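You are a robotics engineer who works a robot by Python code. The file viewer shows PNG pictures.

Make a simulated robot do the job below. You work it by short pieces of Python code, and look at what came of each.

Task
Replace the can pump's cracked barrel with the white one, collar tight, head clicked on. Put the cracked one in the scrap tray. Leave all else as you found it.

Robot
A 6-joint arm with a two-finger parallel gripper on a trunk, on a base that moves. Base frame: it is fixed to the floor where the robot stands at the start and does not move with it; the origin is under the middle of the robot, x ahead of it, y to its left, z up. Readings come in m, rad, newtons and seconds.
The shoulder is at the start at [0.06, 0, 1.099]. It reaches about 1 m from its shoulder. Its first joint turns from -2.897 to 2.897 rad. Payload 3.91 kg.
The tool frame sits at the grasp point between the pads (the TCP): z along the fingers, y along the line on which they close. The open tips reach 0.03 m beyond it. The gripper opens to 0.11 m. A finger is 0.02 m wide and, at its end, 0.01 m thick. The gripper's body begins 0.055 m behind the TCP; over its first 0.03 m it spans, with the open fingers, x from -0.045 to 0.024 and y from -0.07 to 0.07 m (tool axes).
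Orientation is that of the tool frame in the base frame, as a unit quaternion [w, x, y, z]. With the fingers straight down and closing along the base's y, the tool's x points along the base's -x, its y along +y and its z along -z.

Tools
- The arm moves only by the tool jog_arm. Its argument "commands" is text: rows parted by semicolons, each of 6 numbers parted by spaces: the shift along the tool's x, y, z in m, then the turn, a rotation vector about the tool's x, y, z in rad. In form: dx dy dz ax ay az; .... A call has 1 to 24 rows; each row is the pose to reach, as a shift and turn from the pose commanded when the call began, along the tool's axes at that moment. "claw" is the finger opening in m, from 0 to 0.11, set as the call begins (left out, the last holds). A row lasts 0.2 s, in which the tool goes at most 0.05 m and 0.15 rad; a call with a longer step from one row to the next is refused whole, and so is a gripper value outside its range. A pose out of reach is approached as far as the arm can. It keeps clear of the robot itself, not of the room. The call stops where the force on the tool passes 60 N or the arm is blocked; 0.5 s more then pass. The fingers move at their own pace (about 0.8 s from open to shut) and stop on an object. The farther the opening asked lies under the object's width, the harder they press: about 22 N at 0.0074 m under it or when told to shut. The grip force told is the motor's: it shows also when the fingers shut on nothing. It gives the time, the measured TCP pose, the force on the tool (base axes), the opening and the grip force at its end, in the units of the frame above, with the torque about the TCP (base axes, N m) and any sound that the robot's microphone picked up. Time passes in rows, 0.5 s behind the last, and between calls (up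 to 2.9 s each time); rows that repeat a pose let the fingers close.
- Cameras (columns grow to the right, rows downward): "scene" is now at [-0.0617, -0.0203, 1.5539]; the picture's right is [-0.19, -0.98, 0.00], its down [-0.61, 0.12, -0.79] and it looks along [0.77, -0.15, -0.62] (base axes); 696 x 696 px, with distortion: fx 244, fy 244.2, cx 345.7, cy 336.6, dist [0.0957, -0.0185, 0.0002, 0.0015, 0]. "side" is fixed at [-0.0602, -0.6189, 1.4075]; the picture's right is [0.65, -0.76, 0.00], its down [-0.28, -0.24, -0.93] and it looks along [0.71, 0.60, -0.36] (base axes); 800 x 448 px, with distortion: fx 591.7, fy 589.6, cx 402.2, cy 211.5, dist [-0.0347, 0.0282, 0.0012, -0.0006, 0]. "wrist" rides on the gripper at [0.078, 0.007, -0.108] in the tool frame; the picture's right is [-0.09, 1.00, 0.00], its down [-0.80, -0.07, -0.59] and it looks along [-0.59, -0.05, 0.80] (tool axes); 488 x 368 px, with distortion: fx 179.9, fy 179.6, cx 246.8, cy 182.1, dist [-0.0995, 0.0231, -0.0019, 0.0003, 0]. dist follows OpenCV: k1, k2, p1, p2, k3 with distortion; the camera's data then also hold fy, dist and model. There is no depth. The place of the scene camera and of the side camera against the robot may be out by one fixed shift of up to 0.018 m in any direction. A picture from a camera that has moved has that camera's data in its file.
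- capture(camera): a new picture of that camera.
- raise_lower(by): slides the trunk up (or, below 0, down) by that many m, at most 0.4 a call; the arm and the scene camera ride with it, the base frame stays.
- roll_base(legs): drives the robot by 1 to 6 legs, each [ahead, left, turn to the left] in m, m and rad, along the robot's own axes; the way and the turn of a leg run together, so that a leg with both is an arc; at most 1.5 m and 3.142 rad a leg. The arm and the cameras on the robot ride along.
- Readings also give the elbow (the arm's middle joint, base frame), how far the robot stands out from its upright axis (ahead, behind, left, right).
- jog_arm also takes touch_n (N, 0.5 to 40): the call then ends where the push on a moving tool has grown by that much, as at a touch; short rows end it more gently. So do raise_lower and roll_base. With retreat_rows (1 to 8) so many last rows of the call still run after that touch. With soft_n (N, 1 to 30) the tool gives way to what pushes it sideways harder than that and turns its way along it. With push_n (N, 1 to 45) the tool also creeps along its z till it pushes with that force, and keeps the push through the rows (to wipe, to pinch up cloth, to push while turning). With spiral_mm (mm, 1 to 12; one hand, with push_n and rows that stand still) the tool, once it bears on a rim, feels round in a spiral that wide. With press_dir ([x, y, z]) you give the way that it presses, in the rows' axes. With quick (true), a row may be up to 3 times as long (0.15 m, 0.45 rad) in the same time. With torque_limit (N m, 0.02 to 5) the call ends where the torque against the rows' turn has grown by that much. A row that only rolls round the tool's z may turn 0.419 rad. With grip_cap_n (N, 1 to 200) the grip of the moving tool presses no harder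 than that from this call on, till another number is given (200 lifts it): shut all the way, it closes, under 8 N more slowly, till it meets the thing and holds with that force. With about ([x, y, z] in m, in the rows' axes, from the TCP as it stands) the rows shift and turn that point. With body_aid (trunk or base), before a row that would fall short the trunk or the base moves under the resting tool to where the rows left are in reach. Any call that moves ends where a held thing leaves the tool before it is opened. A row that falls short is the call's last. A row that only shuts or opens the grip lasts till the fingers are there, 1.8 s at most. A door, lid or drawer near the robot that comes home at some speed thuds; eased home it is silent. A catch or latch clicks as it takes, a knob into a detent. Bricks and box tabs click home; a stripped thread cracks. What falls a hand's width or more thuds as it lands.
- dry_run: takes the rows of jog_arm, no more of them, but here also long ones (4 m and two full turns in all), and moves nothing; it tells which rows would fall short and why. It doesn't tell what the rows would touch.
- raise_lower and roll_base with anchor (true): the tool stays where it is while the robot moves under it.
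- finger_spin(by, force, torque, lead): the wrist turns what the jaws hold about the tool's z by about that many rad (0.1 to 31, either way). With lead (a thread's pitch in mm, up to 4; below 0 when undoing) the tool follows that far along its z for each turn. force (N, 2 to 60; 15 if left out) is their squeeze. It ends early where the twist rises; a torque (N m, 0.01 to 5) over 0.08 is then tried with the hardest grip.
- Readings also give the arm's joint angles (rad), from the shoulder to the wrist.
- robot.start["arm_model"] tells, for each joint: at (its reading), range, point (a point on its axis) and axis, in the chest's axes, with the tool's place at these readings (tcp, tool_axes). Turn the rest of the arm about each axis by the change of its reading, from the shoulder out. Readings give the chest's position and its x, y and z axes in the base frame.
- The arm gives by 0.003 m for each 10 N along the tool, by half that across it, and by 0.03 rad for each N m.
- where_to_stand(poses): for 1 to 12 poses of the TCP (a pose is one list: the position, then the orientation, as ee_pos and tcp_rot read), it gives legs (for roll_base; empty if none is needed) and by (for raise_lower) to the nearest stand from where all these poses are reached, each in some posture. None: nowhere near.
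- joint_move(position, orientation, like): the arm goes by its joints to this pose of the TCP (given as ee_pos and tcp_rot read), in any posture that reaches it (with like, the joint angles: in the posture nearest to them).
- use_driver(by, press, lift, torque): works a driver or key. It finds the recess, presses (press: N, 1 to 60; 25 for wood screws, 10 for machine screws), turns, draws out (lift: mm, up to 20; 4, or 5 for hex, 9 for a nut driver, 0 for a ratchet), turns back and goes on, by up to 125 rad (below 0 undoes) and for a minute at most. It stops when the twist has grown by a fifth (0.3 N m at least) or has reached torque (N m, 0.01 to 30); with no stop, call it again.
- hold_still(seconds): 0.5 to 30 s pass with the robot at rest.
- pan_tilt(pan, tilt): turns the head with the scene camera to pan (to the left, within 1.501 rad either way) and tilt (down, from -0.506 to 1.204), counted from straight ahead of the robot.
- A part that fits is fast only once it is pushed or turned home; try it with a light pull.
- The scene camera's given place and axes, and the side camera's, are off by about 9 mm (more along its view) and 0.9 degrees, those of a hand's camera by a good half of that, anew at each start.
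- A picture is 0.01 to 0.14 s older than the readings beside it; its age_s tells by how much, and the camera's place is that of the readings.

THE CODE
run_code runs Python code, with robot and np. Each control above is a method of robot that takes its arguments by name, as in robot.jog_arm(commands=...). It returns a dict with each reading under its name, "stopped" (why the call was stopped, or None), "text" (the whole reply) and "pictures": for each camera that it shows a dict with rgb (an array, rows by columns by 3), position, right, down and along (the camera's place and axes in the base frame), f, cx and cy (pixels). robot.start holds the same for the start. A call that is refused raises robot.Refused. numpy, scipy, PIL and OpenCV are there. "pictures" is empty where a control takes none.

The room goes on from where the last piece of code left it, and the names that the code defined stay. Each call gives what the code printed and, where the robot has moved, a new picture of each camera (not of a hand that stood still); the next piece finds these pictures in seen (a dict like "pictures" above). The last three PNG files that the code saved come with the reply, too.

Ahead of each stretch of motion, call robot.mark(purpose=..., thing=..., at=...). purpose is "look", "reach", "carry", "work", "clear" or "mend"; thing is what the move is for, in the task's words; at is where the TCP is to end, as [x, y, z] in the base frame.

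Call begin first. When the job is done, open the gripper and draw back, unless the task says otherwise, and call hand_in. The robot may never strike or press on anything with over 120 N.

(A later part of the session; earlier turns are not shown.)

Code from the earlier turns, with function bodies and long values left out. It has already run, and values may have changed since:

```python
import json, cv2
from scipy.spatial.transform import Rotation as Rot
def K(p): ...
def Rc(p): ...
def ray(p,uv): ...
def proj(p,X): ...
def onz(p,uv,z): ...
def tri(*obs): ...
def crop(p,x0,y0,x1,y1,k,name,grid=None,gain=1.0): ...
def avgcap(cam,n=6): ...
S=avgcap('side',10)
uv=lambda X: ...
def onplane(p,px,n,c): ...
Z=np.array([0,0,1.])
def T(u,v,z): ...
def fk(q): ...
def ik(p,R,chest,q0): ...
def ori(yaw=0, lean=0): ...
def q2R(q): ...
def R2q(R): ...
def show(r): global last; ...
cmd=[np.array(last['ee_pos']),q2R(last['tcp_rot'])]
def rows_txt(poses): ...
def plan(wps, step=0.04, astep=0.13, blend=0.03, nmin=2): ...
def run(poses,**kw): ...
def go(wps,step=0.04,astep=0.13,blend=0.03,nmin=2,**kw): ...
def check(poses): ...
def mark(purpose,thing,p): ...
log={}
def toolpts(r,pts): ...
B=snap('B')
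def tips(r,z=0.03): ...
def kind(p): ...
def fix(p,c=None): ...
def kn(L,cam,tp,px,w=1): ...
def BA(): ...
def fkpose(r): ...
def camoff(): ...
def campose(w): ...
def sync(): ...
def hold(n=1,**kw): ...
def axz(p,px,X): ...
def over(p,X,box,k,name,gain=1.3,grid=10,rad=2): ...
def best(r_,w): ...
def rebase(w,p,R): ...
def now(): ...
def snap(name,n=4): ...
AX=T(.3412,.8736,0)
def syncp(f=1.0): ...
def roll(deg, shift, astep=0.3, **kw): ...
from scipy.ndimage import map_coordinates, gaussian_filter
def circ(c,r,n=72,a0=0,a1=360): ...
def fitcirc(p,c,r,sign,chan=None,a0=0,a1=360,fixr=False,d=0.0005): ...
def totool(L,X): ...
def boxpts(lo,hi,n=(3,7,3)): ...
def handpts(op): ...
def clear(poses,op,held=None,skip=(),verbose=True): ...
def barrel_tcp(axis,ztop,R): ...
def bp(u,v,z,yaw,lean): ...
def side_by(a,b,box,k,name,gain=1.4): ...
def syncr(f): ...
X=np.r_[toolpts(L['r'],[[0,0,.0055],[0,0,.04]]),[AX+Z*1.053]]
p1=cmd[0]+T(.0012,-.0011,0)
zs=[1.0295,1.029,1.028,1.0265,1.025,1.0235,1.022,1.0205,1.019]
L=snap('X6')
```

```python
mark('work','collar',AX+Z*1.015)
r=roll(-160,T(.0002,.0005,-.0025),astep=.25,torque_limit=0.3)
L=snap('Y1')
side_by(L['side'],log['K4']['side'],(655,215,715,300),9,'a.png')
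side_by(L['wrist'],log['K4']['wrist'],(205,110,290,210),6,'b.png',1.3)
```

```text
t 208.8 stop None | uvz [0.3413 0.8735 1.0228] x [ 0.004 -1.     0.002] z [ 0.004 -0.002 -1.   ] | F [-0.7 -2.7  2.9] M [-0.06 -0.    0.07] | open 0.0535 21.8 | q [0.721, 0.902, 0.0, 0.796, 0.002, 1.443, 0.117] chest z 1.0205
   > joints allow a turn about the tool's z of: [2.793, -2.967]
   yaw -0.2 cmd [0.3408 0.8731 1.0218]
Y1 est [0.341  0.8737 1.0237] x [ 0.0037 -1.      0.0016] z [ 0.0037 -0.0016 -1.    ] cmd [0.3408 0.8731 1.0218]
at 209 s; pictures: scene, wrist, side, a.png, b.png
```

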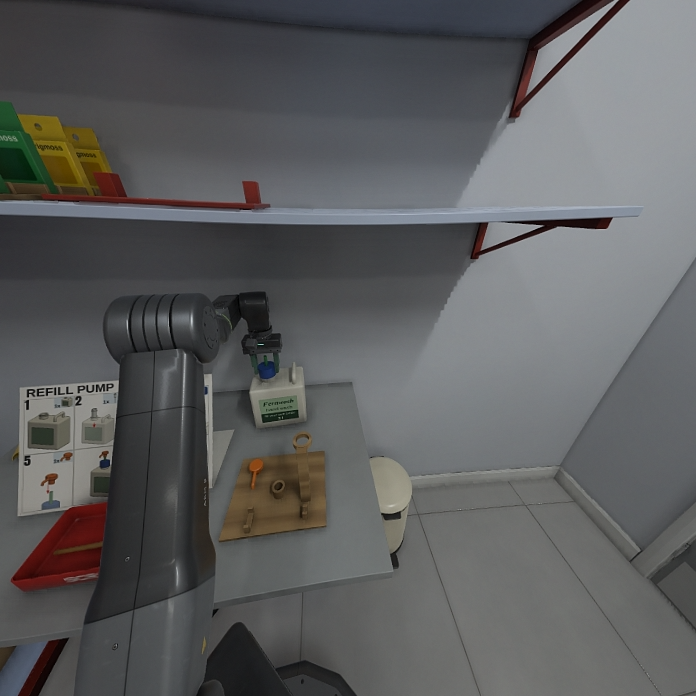

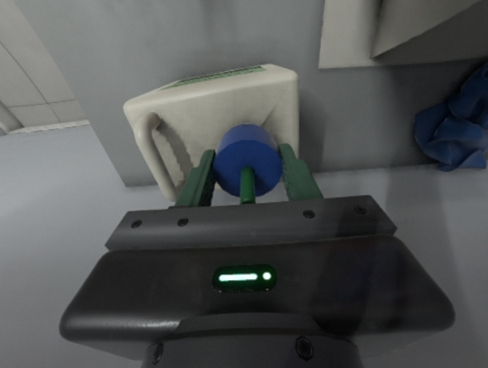

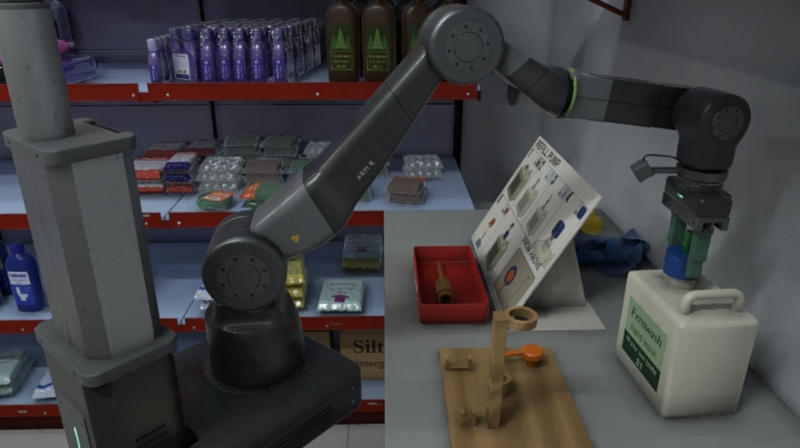

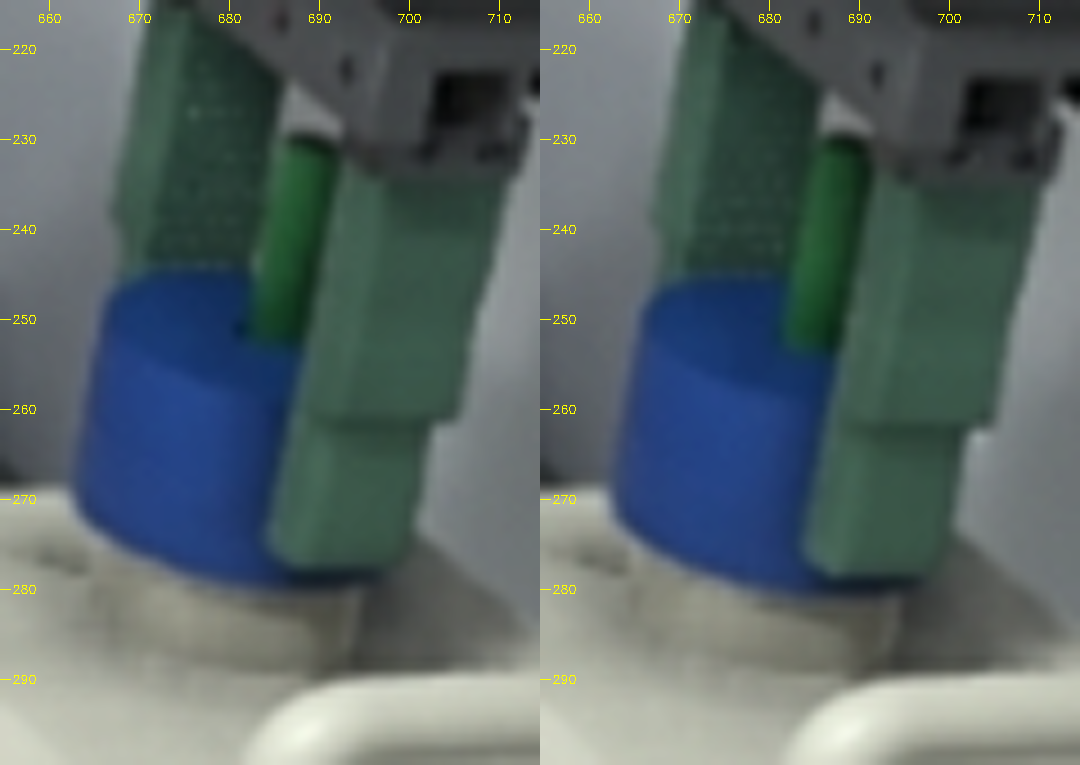

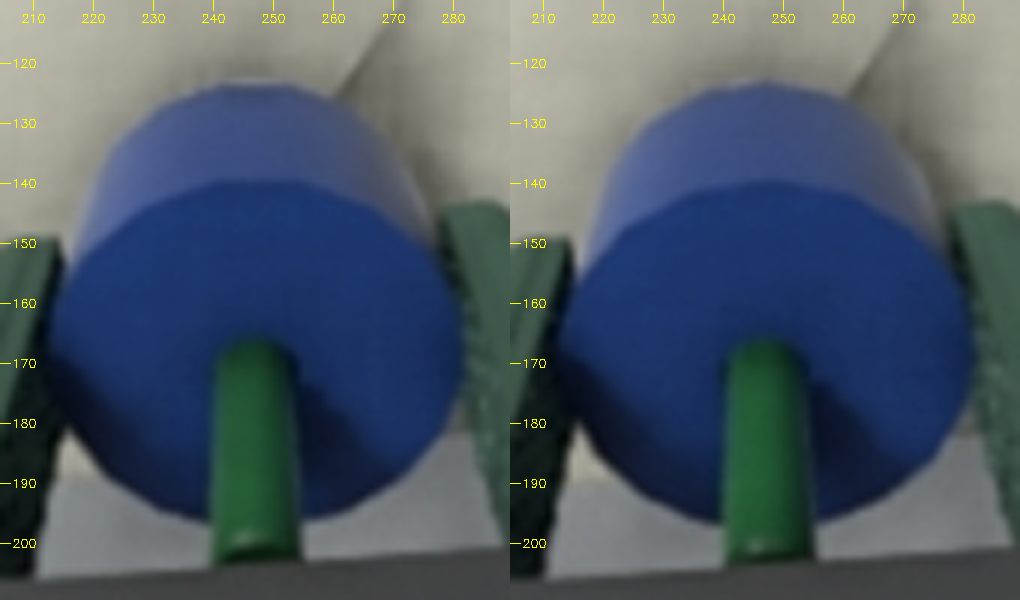

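```python
r=roll(-150,T(0,-.0002,-.0010),torque_limit=0.3)
for k in range(2):
    if r['stopped']: break
    r=roll(310,T(0,0,.0004 if k==0 else 0),astep=.4,claw=0.066,pre=1)
    r=roll(-310,T(0,0,-.0026),astep=.33,claw=0.0,pre=1,torque_limit=0.3)
    if np.linalg.norm(r['ft_force'])>12: break
L=snap('Y2')
side_by(L['side'],log['collargrip']['side'],(650,215,720,300),8,'a.png')
side_by(L['wrist'],log['collargrip']['wrist'],(205,110,290,210),6,'b.png',1.5)
```

```text
t 211.3 stop None | uvz [0.3416 0.8734 1.0205] x [0.498 0.867 0.003] z [-0.002  0.004 -1.   ] | F [-1.7  1.9  0.3] M [-0.09 -0.01  0.01] | open 0.0533 22.1 | q [0.719, 0.899, 0.0, 0.808, -0.003, 1.433, 2.737] chest z 1.0205
   > joints allow a turn about the tool's z of: [0.175, -5.585]
   yaw -150.1 cmd [0.3408 0.8729 1.0208]
t 215.4 stop None | uvz [0.3418 0.8737 1.021 ] x [-0.333  0.943 -0.004] z [-0.003 -0.005 -1.   ] | F [-0.1  0.2 -0.5] M [ 0.03 -0.02 -0.03] | open 0.0663 0.1 | q [0.717, 0.904, 0.0, 0.801, -0.003, 1.44, -2.684] chest z 1.0205
   > joints allow a turn about the tool's z of: [5.585, -0.175]
   yaw 160.5 cmd [0.3408 0.8729 1.0212]
t 220.2 stop None | uvz [0.3417 0.8719 1.0174] x [ 0.503  0.864 -0.002] z [-0.003 -0.    -1.   ] | F [-0.7 -1.5  0.9] M [-0.09 -0.02  0.02] | open 0.0535 21.9 | q [0.719, 0.904, 0.0, 0.808, -0.003, 1.428, 2.733] chest z 1.0205
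   > joints allow a turn about the tool's z of: [0.175, -5.585]
   yaw -149.8 cmd [0.3408 0.8729 1.0186]
t 224.6 stop None | uvz [0.3427 0.8734 1.0181] x [-0.34   0.94  -0.006] z [-0.004 -0.007 -1.   ] | F [ 0.5 -0.1  0.1] M [ 0.01 -0.01  0.04] | open 0.0662 0.2 | q [0.717, 0.908, 0.0, 0.801, -0.005, 1.438, -2.674] chest z 1.0205
   > joints allow a turn about the tool's z of: [5.585, -0.175]
   yaw 160.1 cmd [0.3408 0.8729 1.0186]
t 229.4 stop None | uvz [0.3418 0.8728 1.0154] x [0.503 0.864 0.   ] z [-0.002  0.001 -1.   ] | F [-1.9 -0.3 -0.5] M [-0.17 -0.06  0.04] | open 0.0522 21.9 | q [0.719, 0.902, 0.0, 0.817, -0.002, 1.419, 2.73] chest z 1.0205
   > joints allow a turn about the tool's z of: [0.175, -5.585]
   yaw -149.8 cmd [0.3408 0.8729 1.016 ]
Y2 est [0.341 0.873 1.016] x [0.5034 0.864  0.0003] z [-0.0016  0.0013 -1.    ] cmd [0.3408 0.8729 1.016 ]
at 229 s; pictures: scene, wrist, side, a.png, b.png
```

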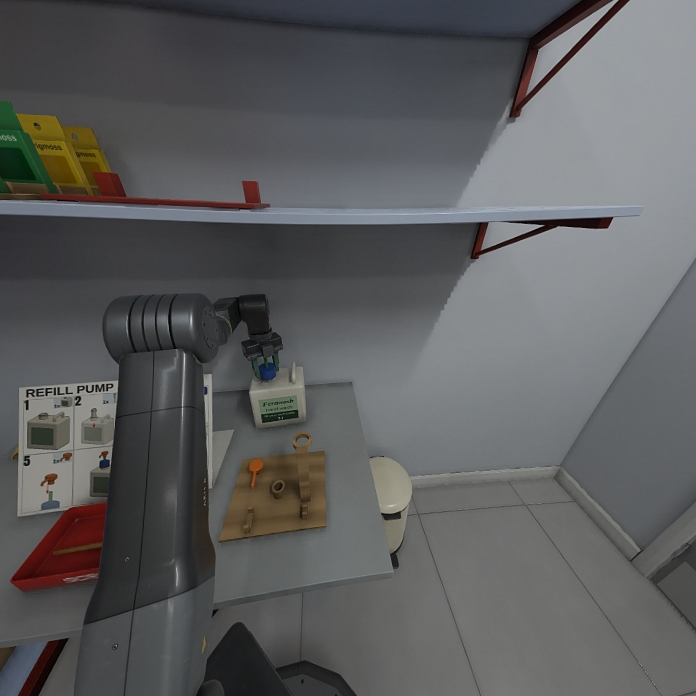

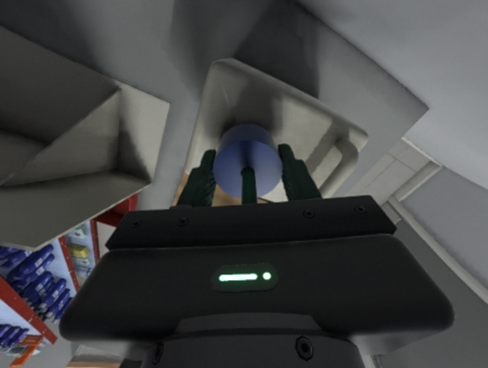

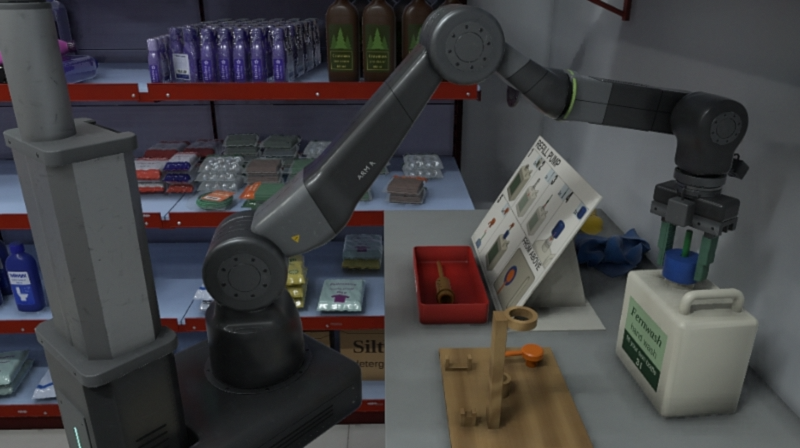

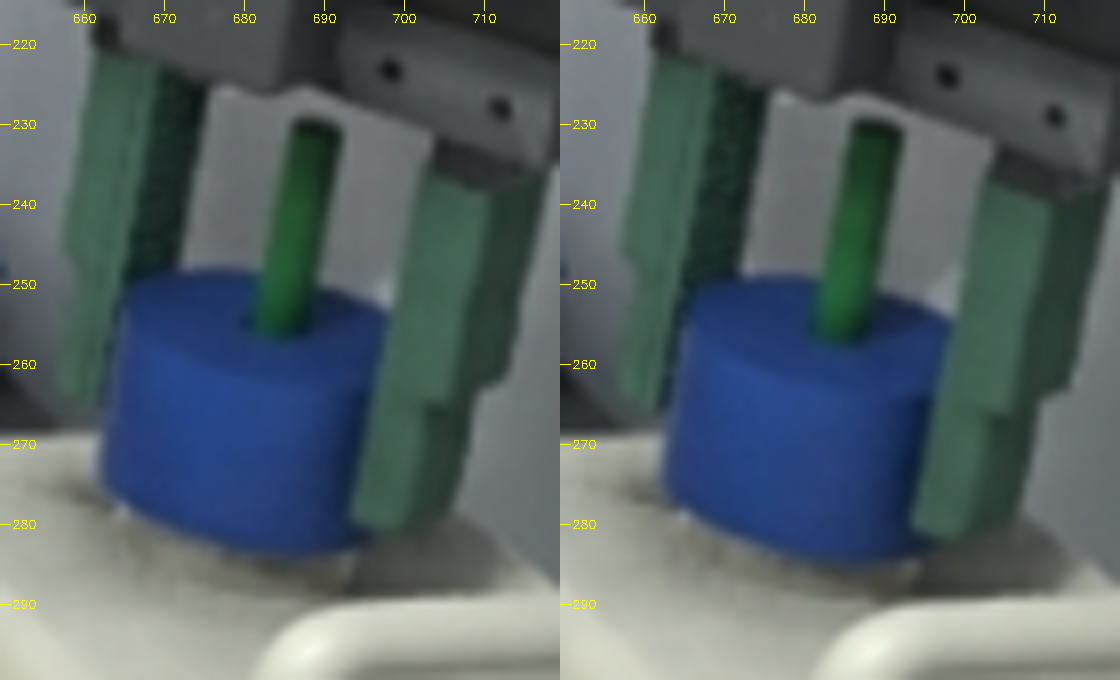

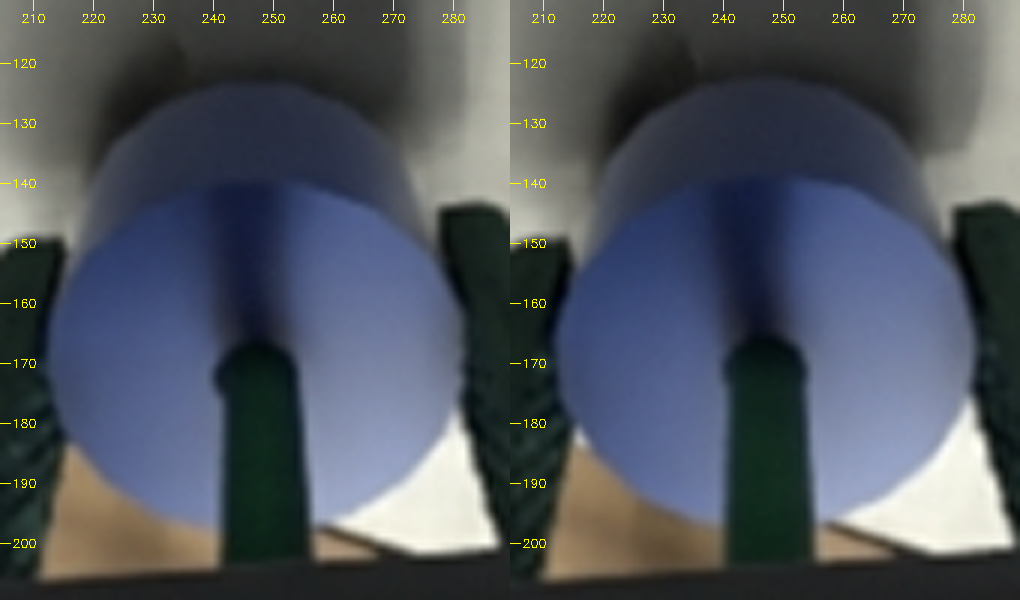

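```python
r=roll(310,T(0,0,0),astep=.4,claw=0.066,pre=1)
angs=[0,6,18,35,53,71,88,102,113,121,127,132,136,140,144,148,152,156,160,164,168,172,176,180]
txt='; '.join('0 0 %.5f 0 0 %.5f'%(a/360*.003,np.radians(a)) for a in angs)
r=robot.jog_arm(commands=txt,claw=0.0,torque_limit=0.2);show(r)
if r['stopped']: sync()
else: cmd[0]=cmd[0]-Z*.0015;cmd[1]=cmd[1]@Rot.from_rotvec([0,0,np.pi]).as_matrix()
def yaw(r): x=uv(q2R(r['tcp_rot'])[:,0]);return np.degrees(np.arctan2(-x[0],-x[1])).round(1)
print(yaw(r))
L=snap('Y3')
side_by(L['side'],log['E']['side'],(650,215,720,300),8,'a.png')
side_by(L['wrist'],log['J']['wrist'],(205,110,290,210),6,'b.png',1.3)
d=np.abs(L['side']['rgb'].astype(int)-S['rgb']).astype(np.uint8);crop(d,600,170,780,430,4,'c.png',20,3)
```

```text
t 233.5 stop None | uvz [0.3413 0.8736 1.0174] x [-0.336  0.942 -0.003] z [-0.005 -0.005 -1.   ] | F [-0.  -0.7  0.5] M [-0.02 -0.02  0.02] | open 0.0661 0.1 | q [0.717, 0.908, 0.0, 0.808, -0.005, 1.429, -2.681] chest z 1.0205
   > joints allow a turn about the tool's z of: [5.585, -0.175]
   yaw 160.4 cmd [0.3408 0.8729 1.016 ]
t 238.2 stop stopped in row 20: the torque grew by the amount asked; the commanded pose is now the measured one | uvz [0.3409 0.8733 1.0147] x [-0.079 -0.997 -0.001] z [ 0.003  0.001 -1.   ] | F [-1.3  1.8  0.2] M [-0.18  0.19 -0.15] | open 0.0533 22.1 | q [0.719, 0.906, 0.0, 0.815, 0.0, 1.419, 0.037] chest z 1.0205
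   > joints allow a turn about the tool's z of: [2.967, -2.967]
   > stopped in row 20: the torque grew by the amount asked; the commanded pose is now the measured one
4.5
Y3 est [0.3408 0.8733 1.0153] x [-0.0787 -0.9969 -0.0011] z [ 0.0027  0.0009 -1.    ] cmd [0.3408 0.8733 1.0153]
at 238 s; pictures: scene, wrist, side, a.png, b.png, c.png
```

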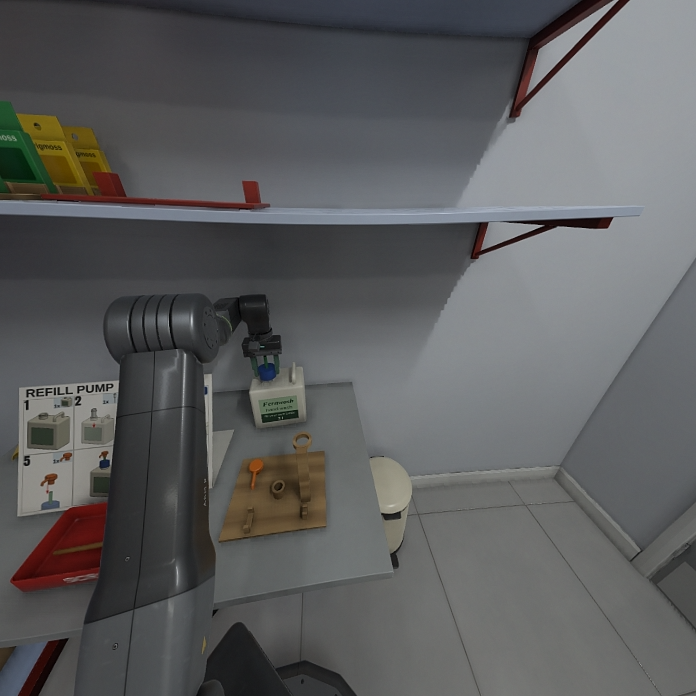

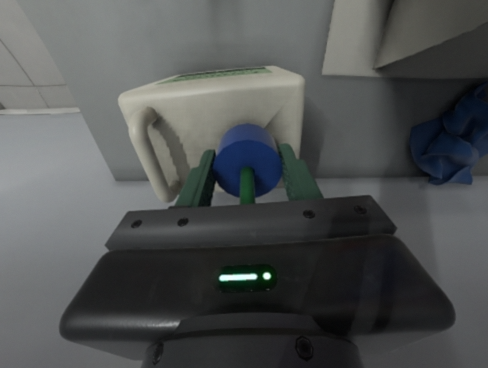

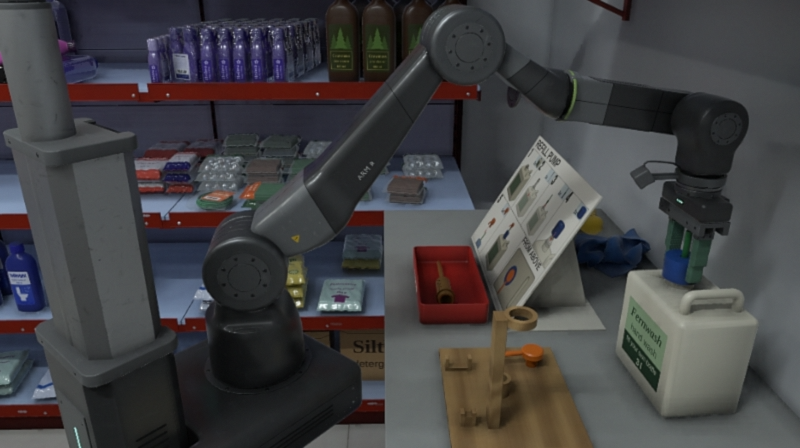

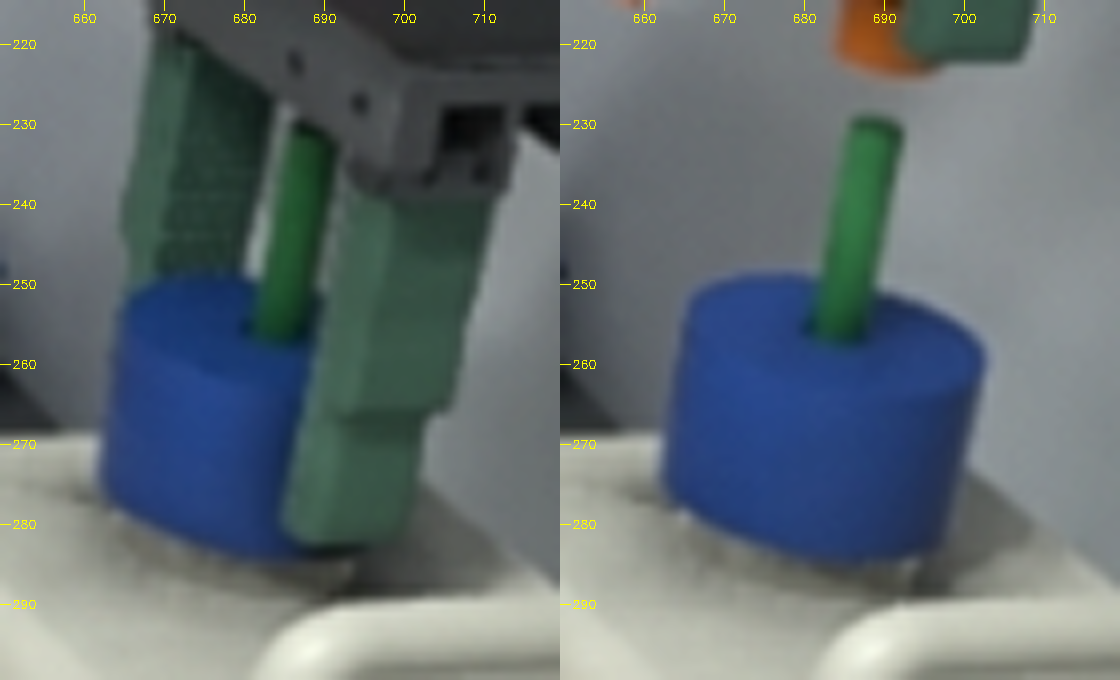

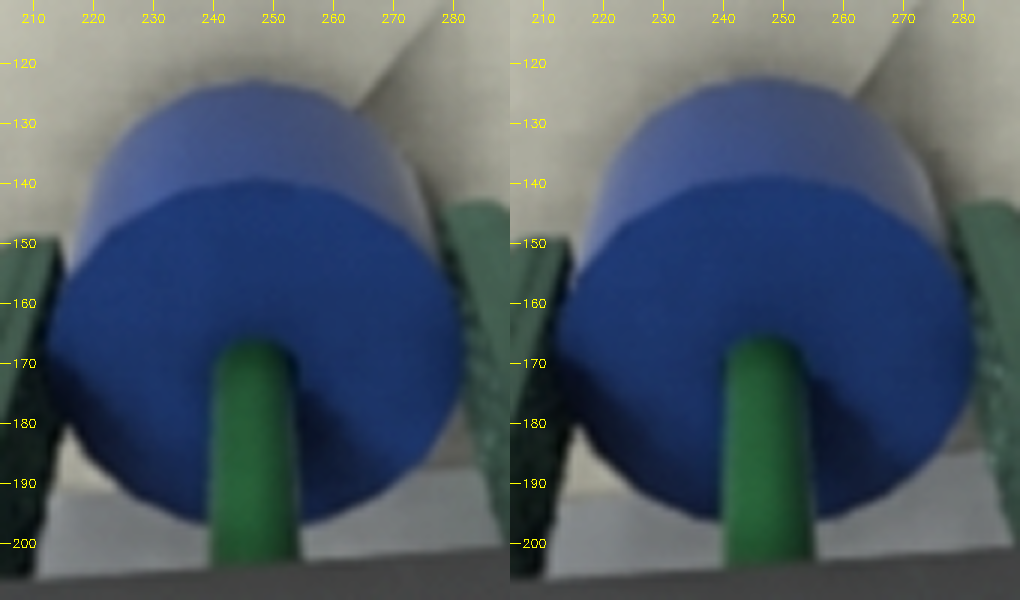

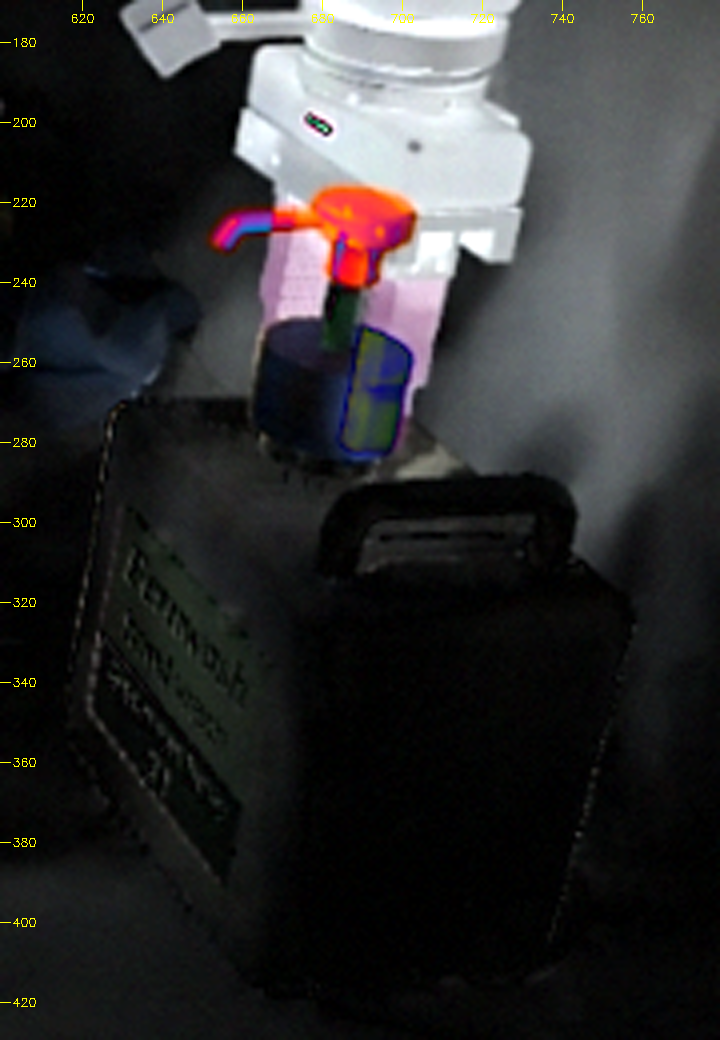

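```python
def canshift(p,ref=S):
    out=[]
    for box in [(622,292,642,362),(648,325,672,395),(676,286,746,318)]:
        x0,y0,x1,y1=box
        a=cv2.cvtColor(ref['rgb'],cv2.COLOR_RGB2GRAY).astype(np.float32)[y0:y1,x0:x1];b=cv2.cvtColor(p['rgb'],cv2.COLOR_RGB2GRAY).astype(np.float32)
        Wm=np.array([[1,0,x0],[0,1,y0]],np.float32)
        try: cc,Wm=cv2.findTransformECC(a,b,Wm,cv2.MOTION_TRANSLATION,(3,100,1e-5),None,1);out.append((round(float(Wm[0,2]-x0),2),round(float(Wm[1,2]-y0),2)))
        except Exception as ex: out.append(None)
    return out
for n_ in ('E','collargrip','I','K6','X6','Y2','Y3'): print(n_,canshift(log[n_]['side']))
r=roll(-3,T(0,0,0),astep=.025)
L=snap('Y4');print(canshift(L['side']))
```

```text
E [(-0.03, -0.02), (0.0, -0.03), (0.08, 0.03)]
collargrip [(0.16, 0.09), (0.14, 0.08), (0.32, 0.27)]
I [(0.19, 0.08), (0.17, 0.1), (0.15, 0.23)]
K6 [(-0.16, 0.08), (0.08, 0.19), (0.04, 0.16)]
X6 [(-0.2, 0.08), (0.04, 0.15), (0.02, 0.16)]
Y2 [(-0.25, -0.04), (-0.11, -0.03), (0.04, 0.12)]
Y3 [(-0.26, 0.02), (-0.07, 0.08), (0.04, 0.21)]
t 239.3 stop None | uvz [0.3409 0.8733 1.0147] x [-0.046 -0.999  0.002] z [ 0.004 -0.002 -1.   ] | F [-2.4  2.8  0.3] M [-0.15  0.03  0.37] | open 0.0533 21.5 | q [0.719, 0.904, 0.0, 0.815, 0.0, 1.419, 0.068] chest z 1.0205
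   > joints allow a turn about the tool's z of: [2.793, -2.967]
   yaw 2.7 cmd [0.3408 0.8733 1.0153]
Y4 est [0.341  0.8738 1.0156] x [-0.0465 -0.9989  0.0015] z [ 0.0036 -0.0017 -1.    ] cmd [0.3408 0.8733 1.0153]
[(-0.27, 0.02), (-0.08, 0.07), (-0.02, 0.21)]
at 239 s; pictures: scene, wrist, side
```

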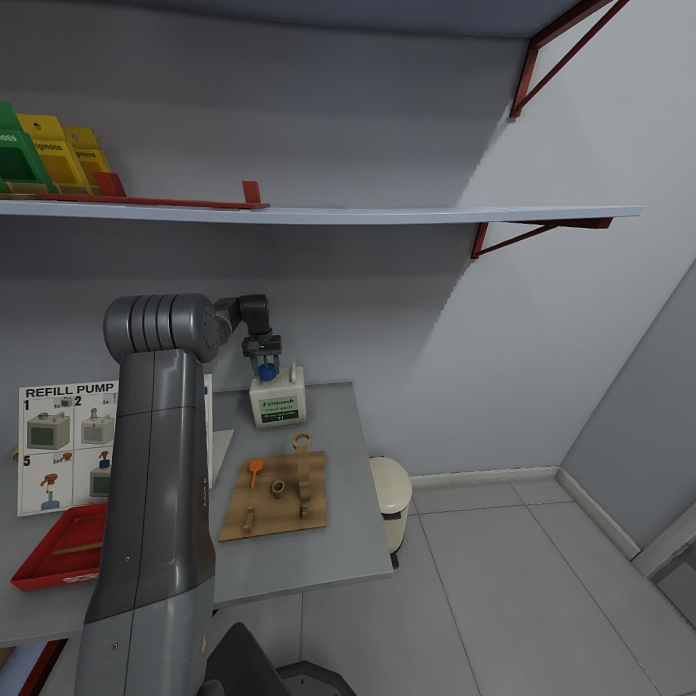

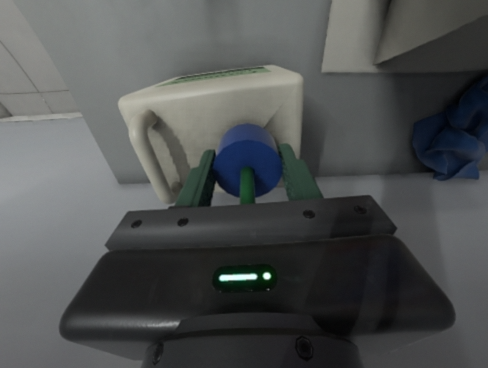

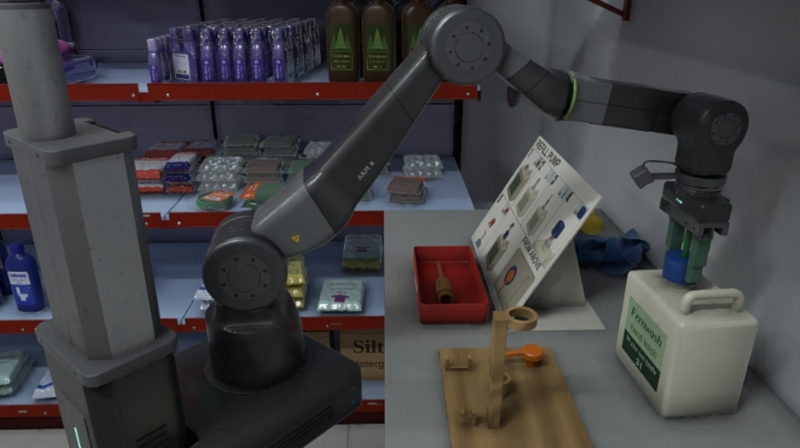

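```python
r=roll(-2,T(-.0002,.0002,0),astep=.02)
L=snap('Y5');print(canshift(L['side']))
side_by(L['wrist'],log['Y3']['wrist'],(205,110,290,210),6,'b.png',1.6)
```

```text
t 240.4 stop None | uvz [0.341  0.8732 1.0147] x [-0.018 -1.    -0.001] z [-0.002  0.001 -1.   ] | F [-1.7  2.1  0.2] M [-0.01 -0.11  0.47] | open 0.0533 21.9 | q [0.719, 0.904, 0.0, 0.817, 0.0, 1.417, 0.099] chest z 1.0205
   > joints allow a turn about the tool's z of: [2.793, -2.967]
   yaw 1.0 cmd [0.3406 0.8735 1.0153]
Y5 est [0.341  0.873  1.0152] x [-0.0178 -0.9998 -0.0008] z [-0.0018  0.0008 -1.    ] cmd [0.3406 0.8735 1.0153]
[(-0.26, 0.02), (-0.09, 0.07), (-0.02, 0.21)]
at 240 s; pictures: scene, wrist, side, b.png
```

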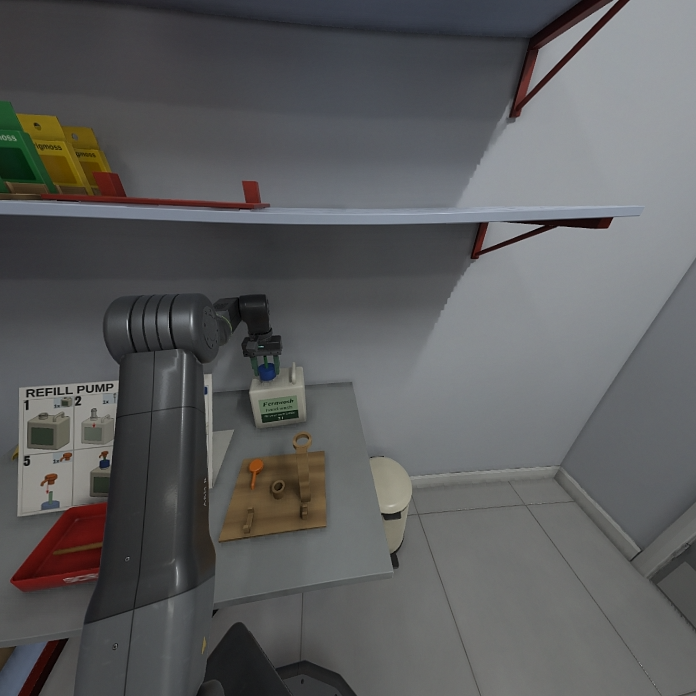

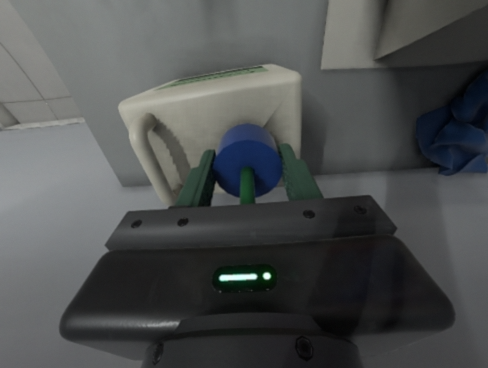

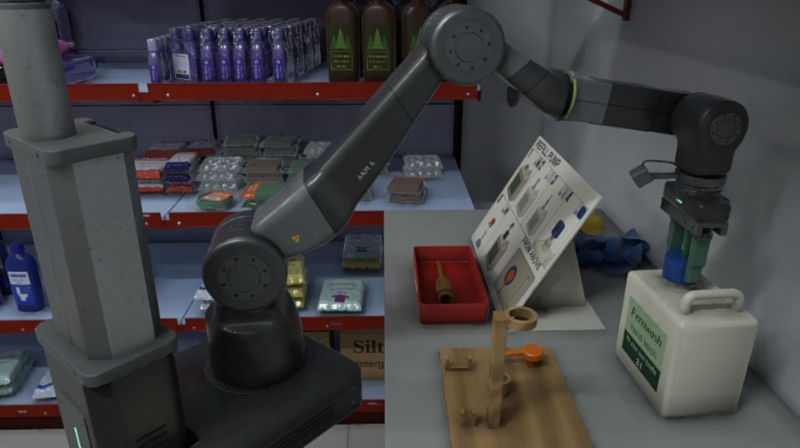

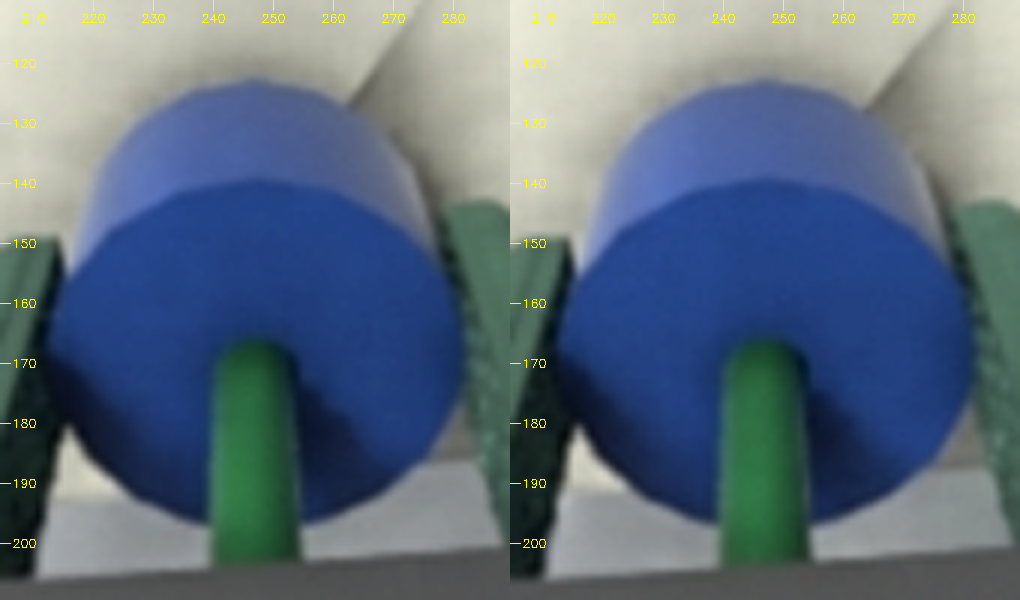

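```python
r=roll(-3,T(0,0,0),astep=.02)
L=snap('Y6');print(canshift(L['side']))
side_by(L['wrist'],log['Y3']['wrist'],(205,110,290,210),6,'b.png',1.6)
```

```text
t 241.7 stop None | uvz [0.341  0.8734 1.0146] x [ 0.039 -0.999  0.003] z [ 0.001 -0.003 -1.   ] | F [ 0.6 -0.5  1.7] M [0.03 0.03 0.47] | open 0.0531 21.9 | q [0.721, 0.908, 0.0, 0.81, 0.0, 1.426, 0.155] chest z 1.0205
   > joints allow a turn about the tool's z of: [2.793, -3.142]
   yaw -2.2 cmd [0.3406 0.8735 1.0153]
Y6 est [0.3409 0.8733 1.0149] x [ 0.0386 -0.9993  0.0027] z [ 0.0011 -0.0026 -1.    ] cmd [0.3406 0.8735 1.0153]
[(-0.26, 0.02), (-0.08, 0.08), (-0.05, 0.23)]
at 242 s; pictures: scene, wrist, side, b.png
```

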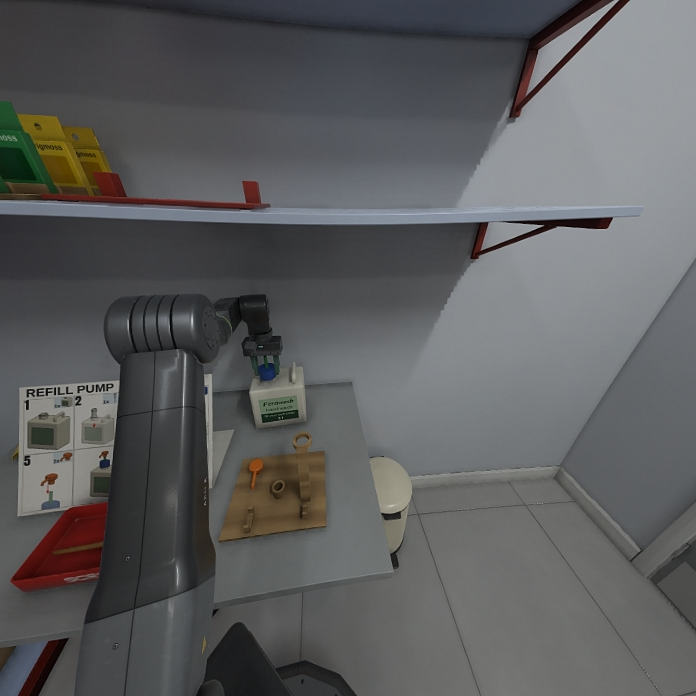

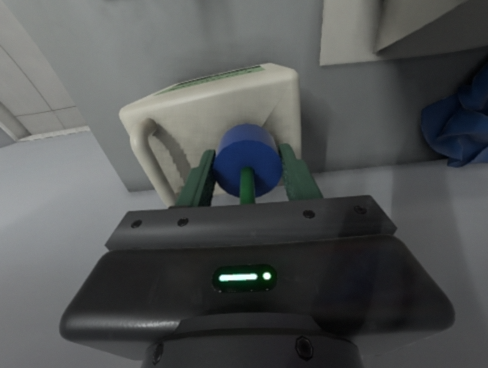

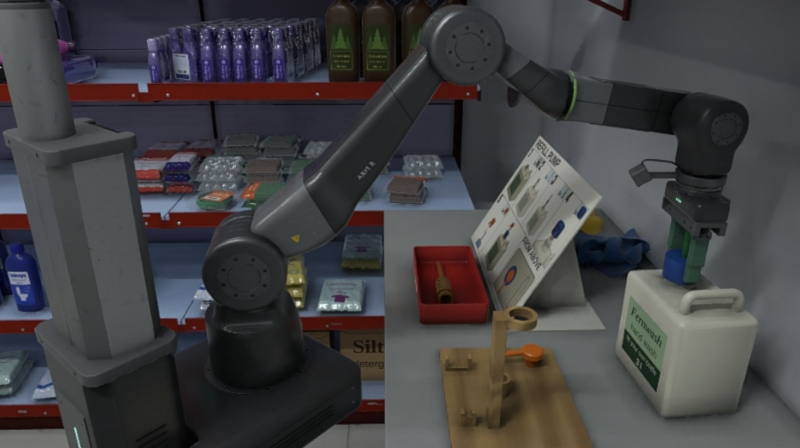

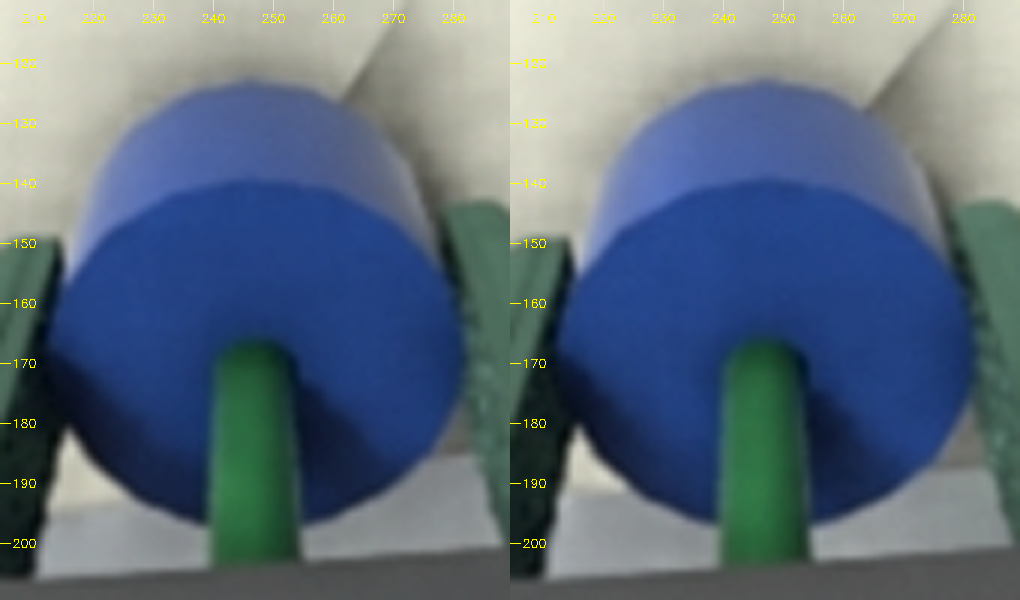

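```python
def facet(L,plot=None):
    w=fix(L['wrist']);g=w['rgb'].astype(float);g=g@np.array([-1,-.5,1.])
    a=np.radians(np.r_[np.arange(-62,62.5,.5),np.arange(112,160,.5),np.arange(200,246,.5)]);rs=np.arange(.0245,.029,.00005);out=[]
    for t in a:
        P=toolpts(L['r'],np.c_[rs*np.cos(t),rs*np.sin(t),np.full(len(rs),.0055)]);px=proj(w,P)
        v=map_coordinates(g,px.T[::-1],order=1);d=np.maximum(0,-np.gradient(v))**2;out.append((d*rs).sum()/(d.sum()+1e-9))
    out=np.array(out)*1000;res={}
    seg=[(a<1.2),(a>1.2)&(a<3.1),(a>3.1)]
    base=[m*(a-a[m].mean())**k for m in seg for k in range(3)]
    for n in (16,18,20,24,28,32):
        A_=np.array(base+[np.cos(n*a),np.sin(n*a)]).T;c=np.linalg.lstsq(A_,out,rcond=None)[0];res[n]=(round(float(np.hypot(c[-2],c[-1])),3),round(float(np.degrees(np.arctan2(c[-1],c[-2]))/n),2))
    return res
for n_ in ('collargrip','I','J','Y3','Y4','Y5','Y6'): print(n_,facet(log[n_]))
```

```text
collargrip {16: (0.131, 4.82), 18: (0.105, 6.38), 20: (0.108, -5.55), 24: (0.056, 3.27), 28: (0.034, 0.44), 32: (0.027, -2.84)}
I {16: (0.079, 7.62), 18: (0.047, 2.14), 20: (0.102, -4.98), 24: (0.085, 1.71), 28: (0.048, 6.39), 32: (0.043, -2.76)}
J {16: (0.111, 4.83), 18: (0.091, 4.37), 20: (0.069, -7.74), 24: (0.042, 0.2), 28: (0.019, 5.14), 32: (0.014, -2.84)}
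Y3 {16: (0.078, 4.38), 18: (0.13, 3.75), 20: (0.041, -6.63), 24: (0.046, 2.86), 28: (0.016, -5.18), 32: (0.013, 0.77)}
Y4 {16: (0.079, 5.03), 18: (0.15, 3.59), 20: (0.035, -6.34), 24: (0.06, 2.1), 28: (0.027, -5.69), 32: (0.021, -0.59)}
Y5 {16: (0.081, 5.82), 18: (0.153, 3.47), 20: (0.034, -4.61), 24: (0.047, 3.23), 28: (0.043, -5.4), 32: (0.023, 0.48)}
Y6 {16: (0.088, 4.41), 18: (0.171, 2.06), 20: (0.053, -3.62), 24: (0.036, 2.6), 28: (0.021, -5.73), 32: (0.033, -1.59)}
at 242 s; pictures: none, as the robot has not moved
```

```python
r=roll(-9,T(0,0,0),astep=.025,torque_limit=0.22)
L=snap('Y7');print(canshift(L['side']));print(facet(L))
side_by(L['wrist'],log['Y6']['wrist'],(205,110,290,210),7,'b.png',1.6)
```

```text
t 244.0 stop None | uvz [0.3409 0.8733 1.0146] x [ 0.189 -0.982  0.002] z [-0.001 -0.002 -1.   ] | F [-1.3 -1.4  0.1] M [-0.14  0.2   0.54] | open 0.052 18.8 | q [0.719, 0.908, 0.0, 0.812, 0.0, 1.422, 0.304] chest z 1.0205
   > joints allow a turn about the tool's z of: [2.618, -3.316]
   yaw -10.9 cmd [0.3406 0.8735 1.0153]
Y7 est [0.3415 0.8732 1.0149] x [ 0.1887 -0.982   0.0017] z [-0.0006 -0.0019 -1.    ] cmd [0.3406 0.8735 1.0153]
[(-0.25, -0.01), (-0.07, 0.06), (-0.13, 0.21)]
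{16: (0.004, 7.26), 18: (0.115, -4.05), 20: (0.08, -4.07), 24: (0.06, 4.38), 28: (0.035, -2.14), 32: (0.012, -4.27)}
at 244 s; pictures: scene, wrist, side, b.png
```

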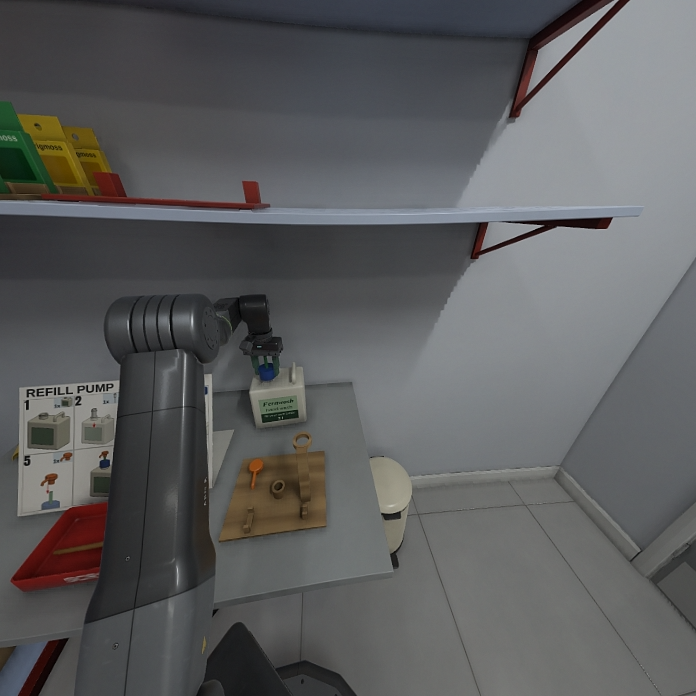

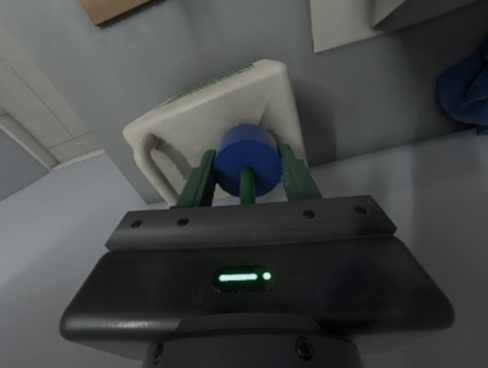

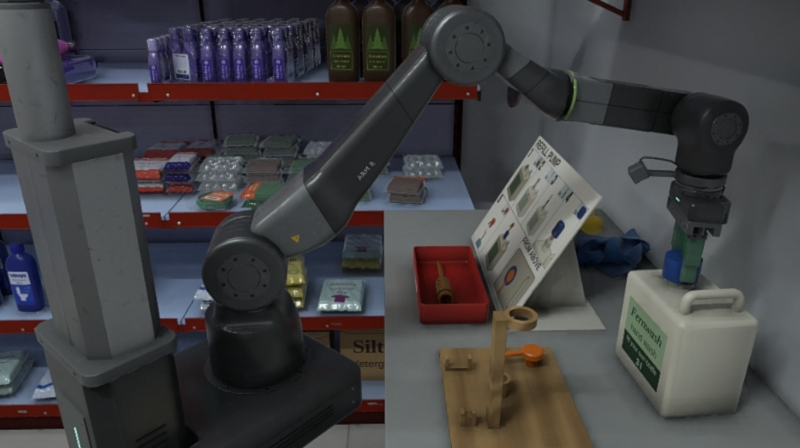

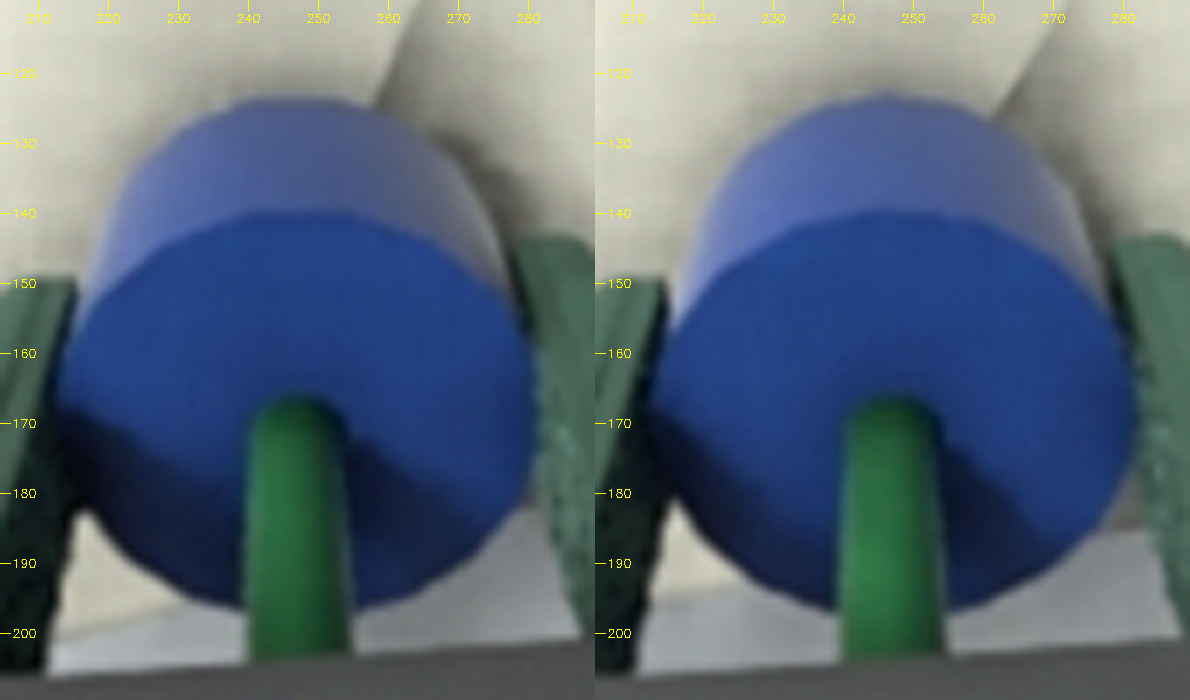

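```python
mark('clear','collar',cmd[0]+Z*.085)
r=run([(cmd[0].copy(),cmd[1].copy())]+plan([(cmd[0]+Z*.045,cmd[1])],step=.025),claw=0.068)
Ph=log['G3']['p'].copy()
mark('reach','pump head',Ph)
r=go([(AX+Z*1.105,ori(-5)),(T(.343,.78,1.105),ori(0)),(Ph*[1,1,0]+Z*.99,ori(0)),(Ph+Z*.032,ori(0))],claw=0.052,step=.035,blend=.025)
L=snap('Z1')
X=circ(Ph*[1,1,0]+Z*.8365,.0175,16)
over(fix(L['wrist']),np.r_[tips(L['r']),X],(195,75,295,185),8,'b.png',1.3,10)
over(fix(L['side']),np.r_[tips(L['r'])[:10],X],(490,300,570,380),10,'c.png',1.5,10)
side_by(L['side'],log['F']['side'],(655,215,715,295),9,'a.png')
c_,r_,q_=fitcirc(L['wrist'],Ph*[1,1,0]+Z*.8365,.0175,1,chan=[1,-.5,-1],a0=-10,a1=190);print(uv(c_),r_,q_)
c0,r_,q_=fitcirc(B['wrist'],AX+Z*1.0687,.0175,1,chan=[1,-.5,-1],a0=-10,a1=190);print(uv(c0),r_,q_)
```

```text
t 245.9 stop None | uvz [0.3409 0.8732 1.0588] x [ 0.206 -0.979  0.003] z [-0.001 -0.004 -1.   ] | F [-0.6  0.3  0. ] M [-0.01 -0.02  0.  ] | open 0.0682 0.1 | q [0.721, 0.881, 0.0, 0.735, 0.0, 1.527, 0.321] chest z 1.0205
   > joints allow a turn about the tool's z of: [2.618, -3.316]
   err mm [ 0.2 -0.3 -1.5] rad [ 0.0047 -0.0039  0.0103]
t 249.2 stop None | uvz [0.3524 0.6545 0.8799] x [-0.009 -1.     0.003] z [ 0.001 -0.003 -1.   ] | F [ 0.2  0.6 -0.2] M [-0.01  0.04 -0.03] | open 0.0518 0.1 | q [0.639, 0.681, 0.0, 1.716, 0.002, 0.747, 0.187] chest z 1.0199
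   > joints allow a turn about the tool's z of: [2.793, -3.142]
   err mm [-1.3 -1.9 -0.1] rad [0.0026 0.001  0.0089]
Z1 est [0.3519 0.6556 0.8808] x [-0.0089 -1.      0.0026] z [ 0.001  -0.0026 -1.    ] cmd [0.3538 0.6564 0.88  ]
[0.3533 0.6551 0.8365] 0.01724176724278882 4.200602545601527
[0.3411 0.8733 1.0687] 0.01727231426423792 5.127694425695954
at 249 s; pictures: scene, wrist, side, b.png, c.png, a.png
```

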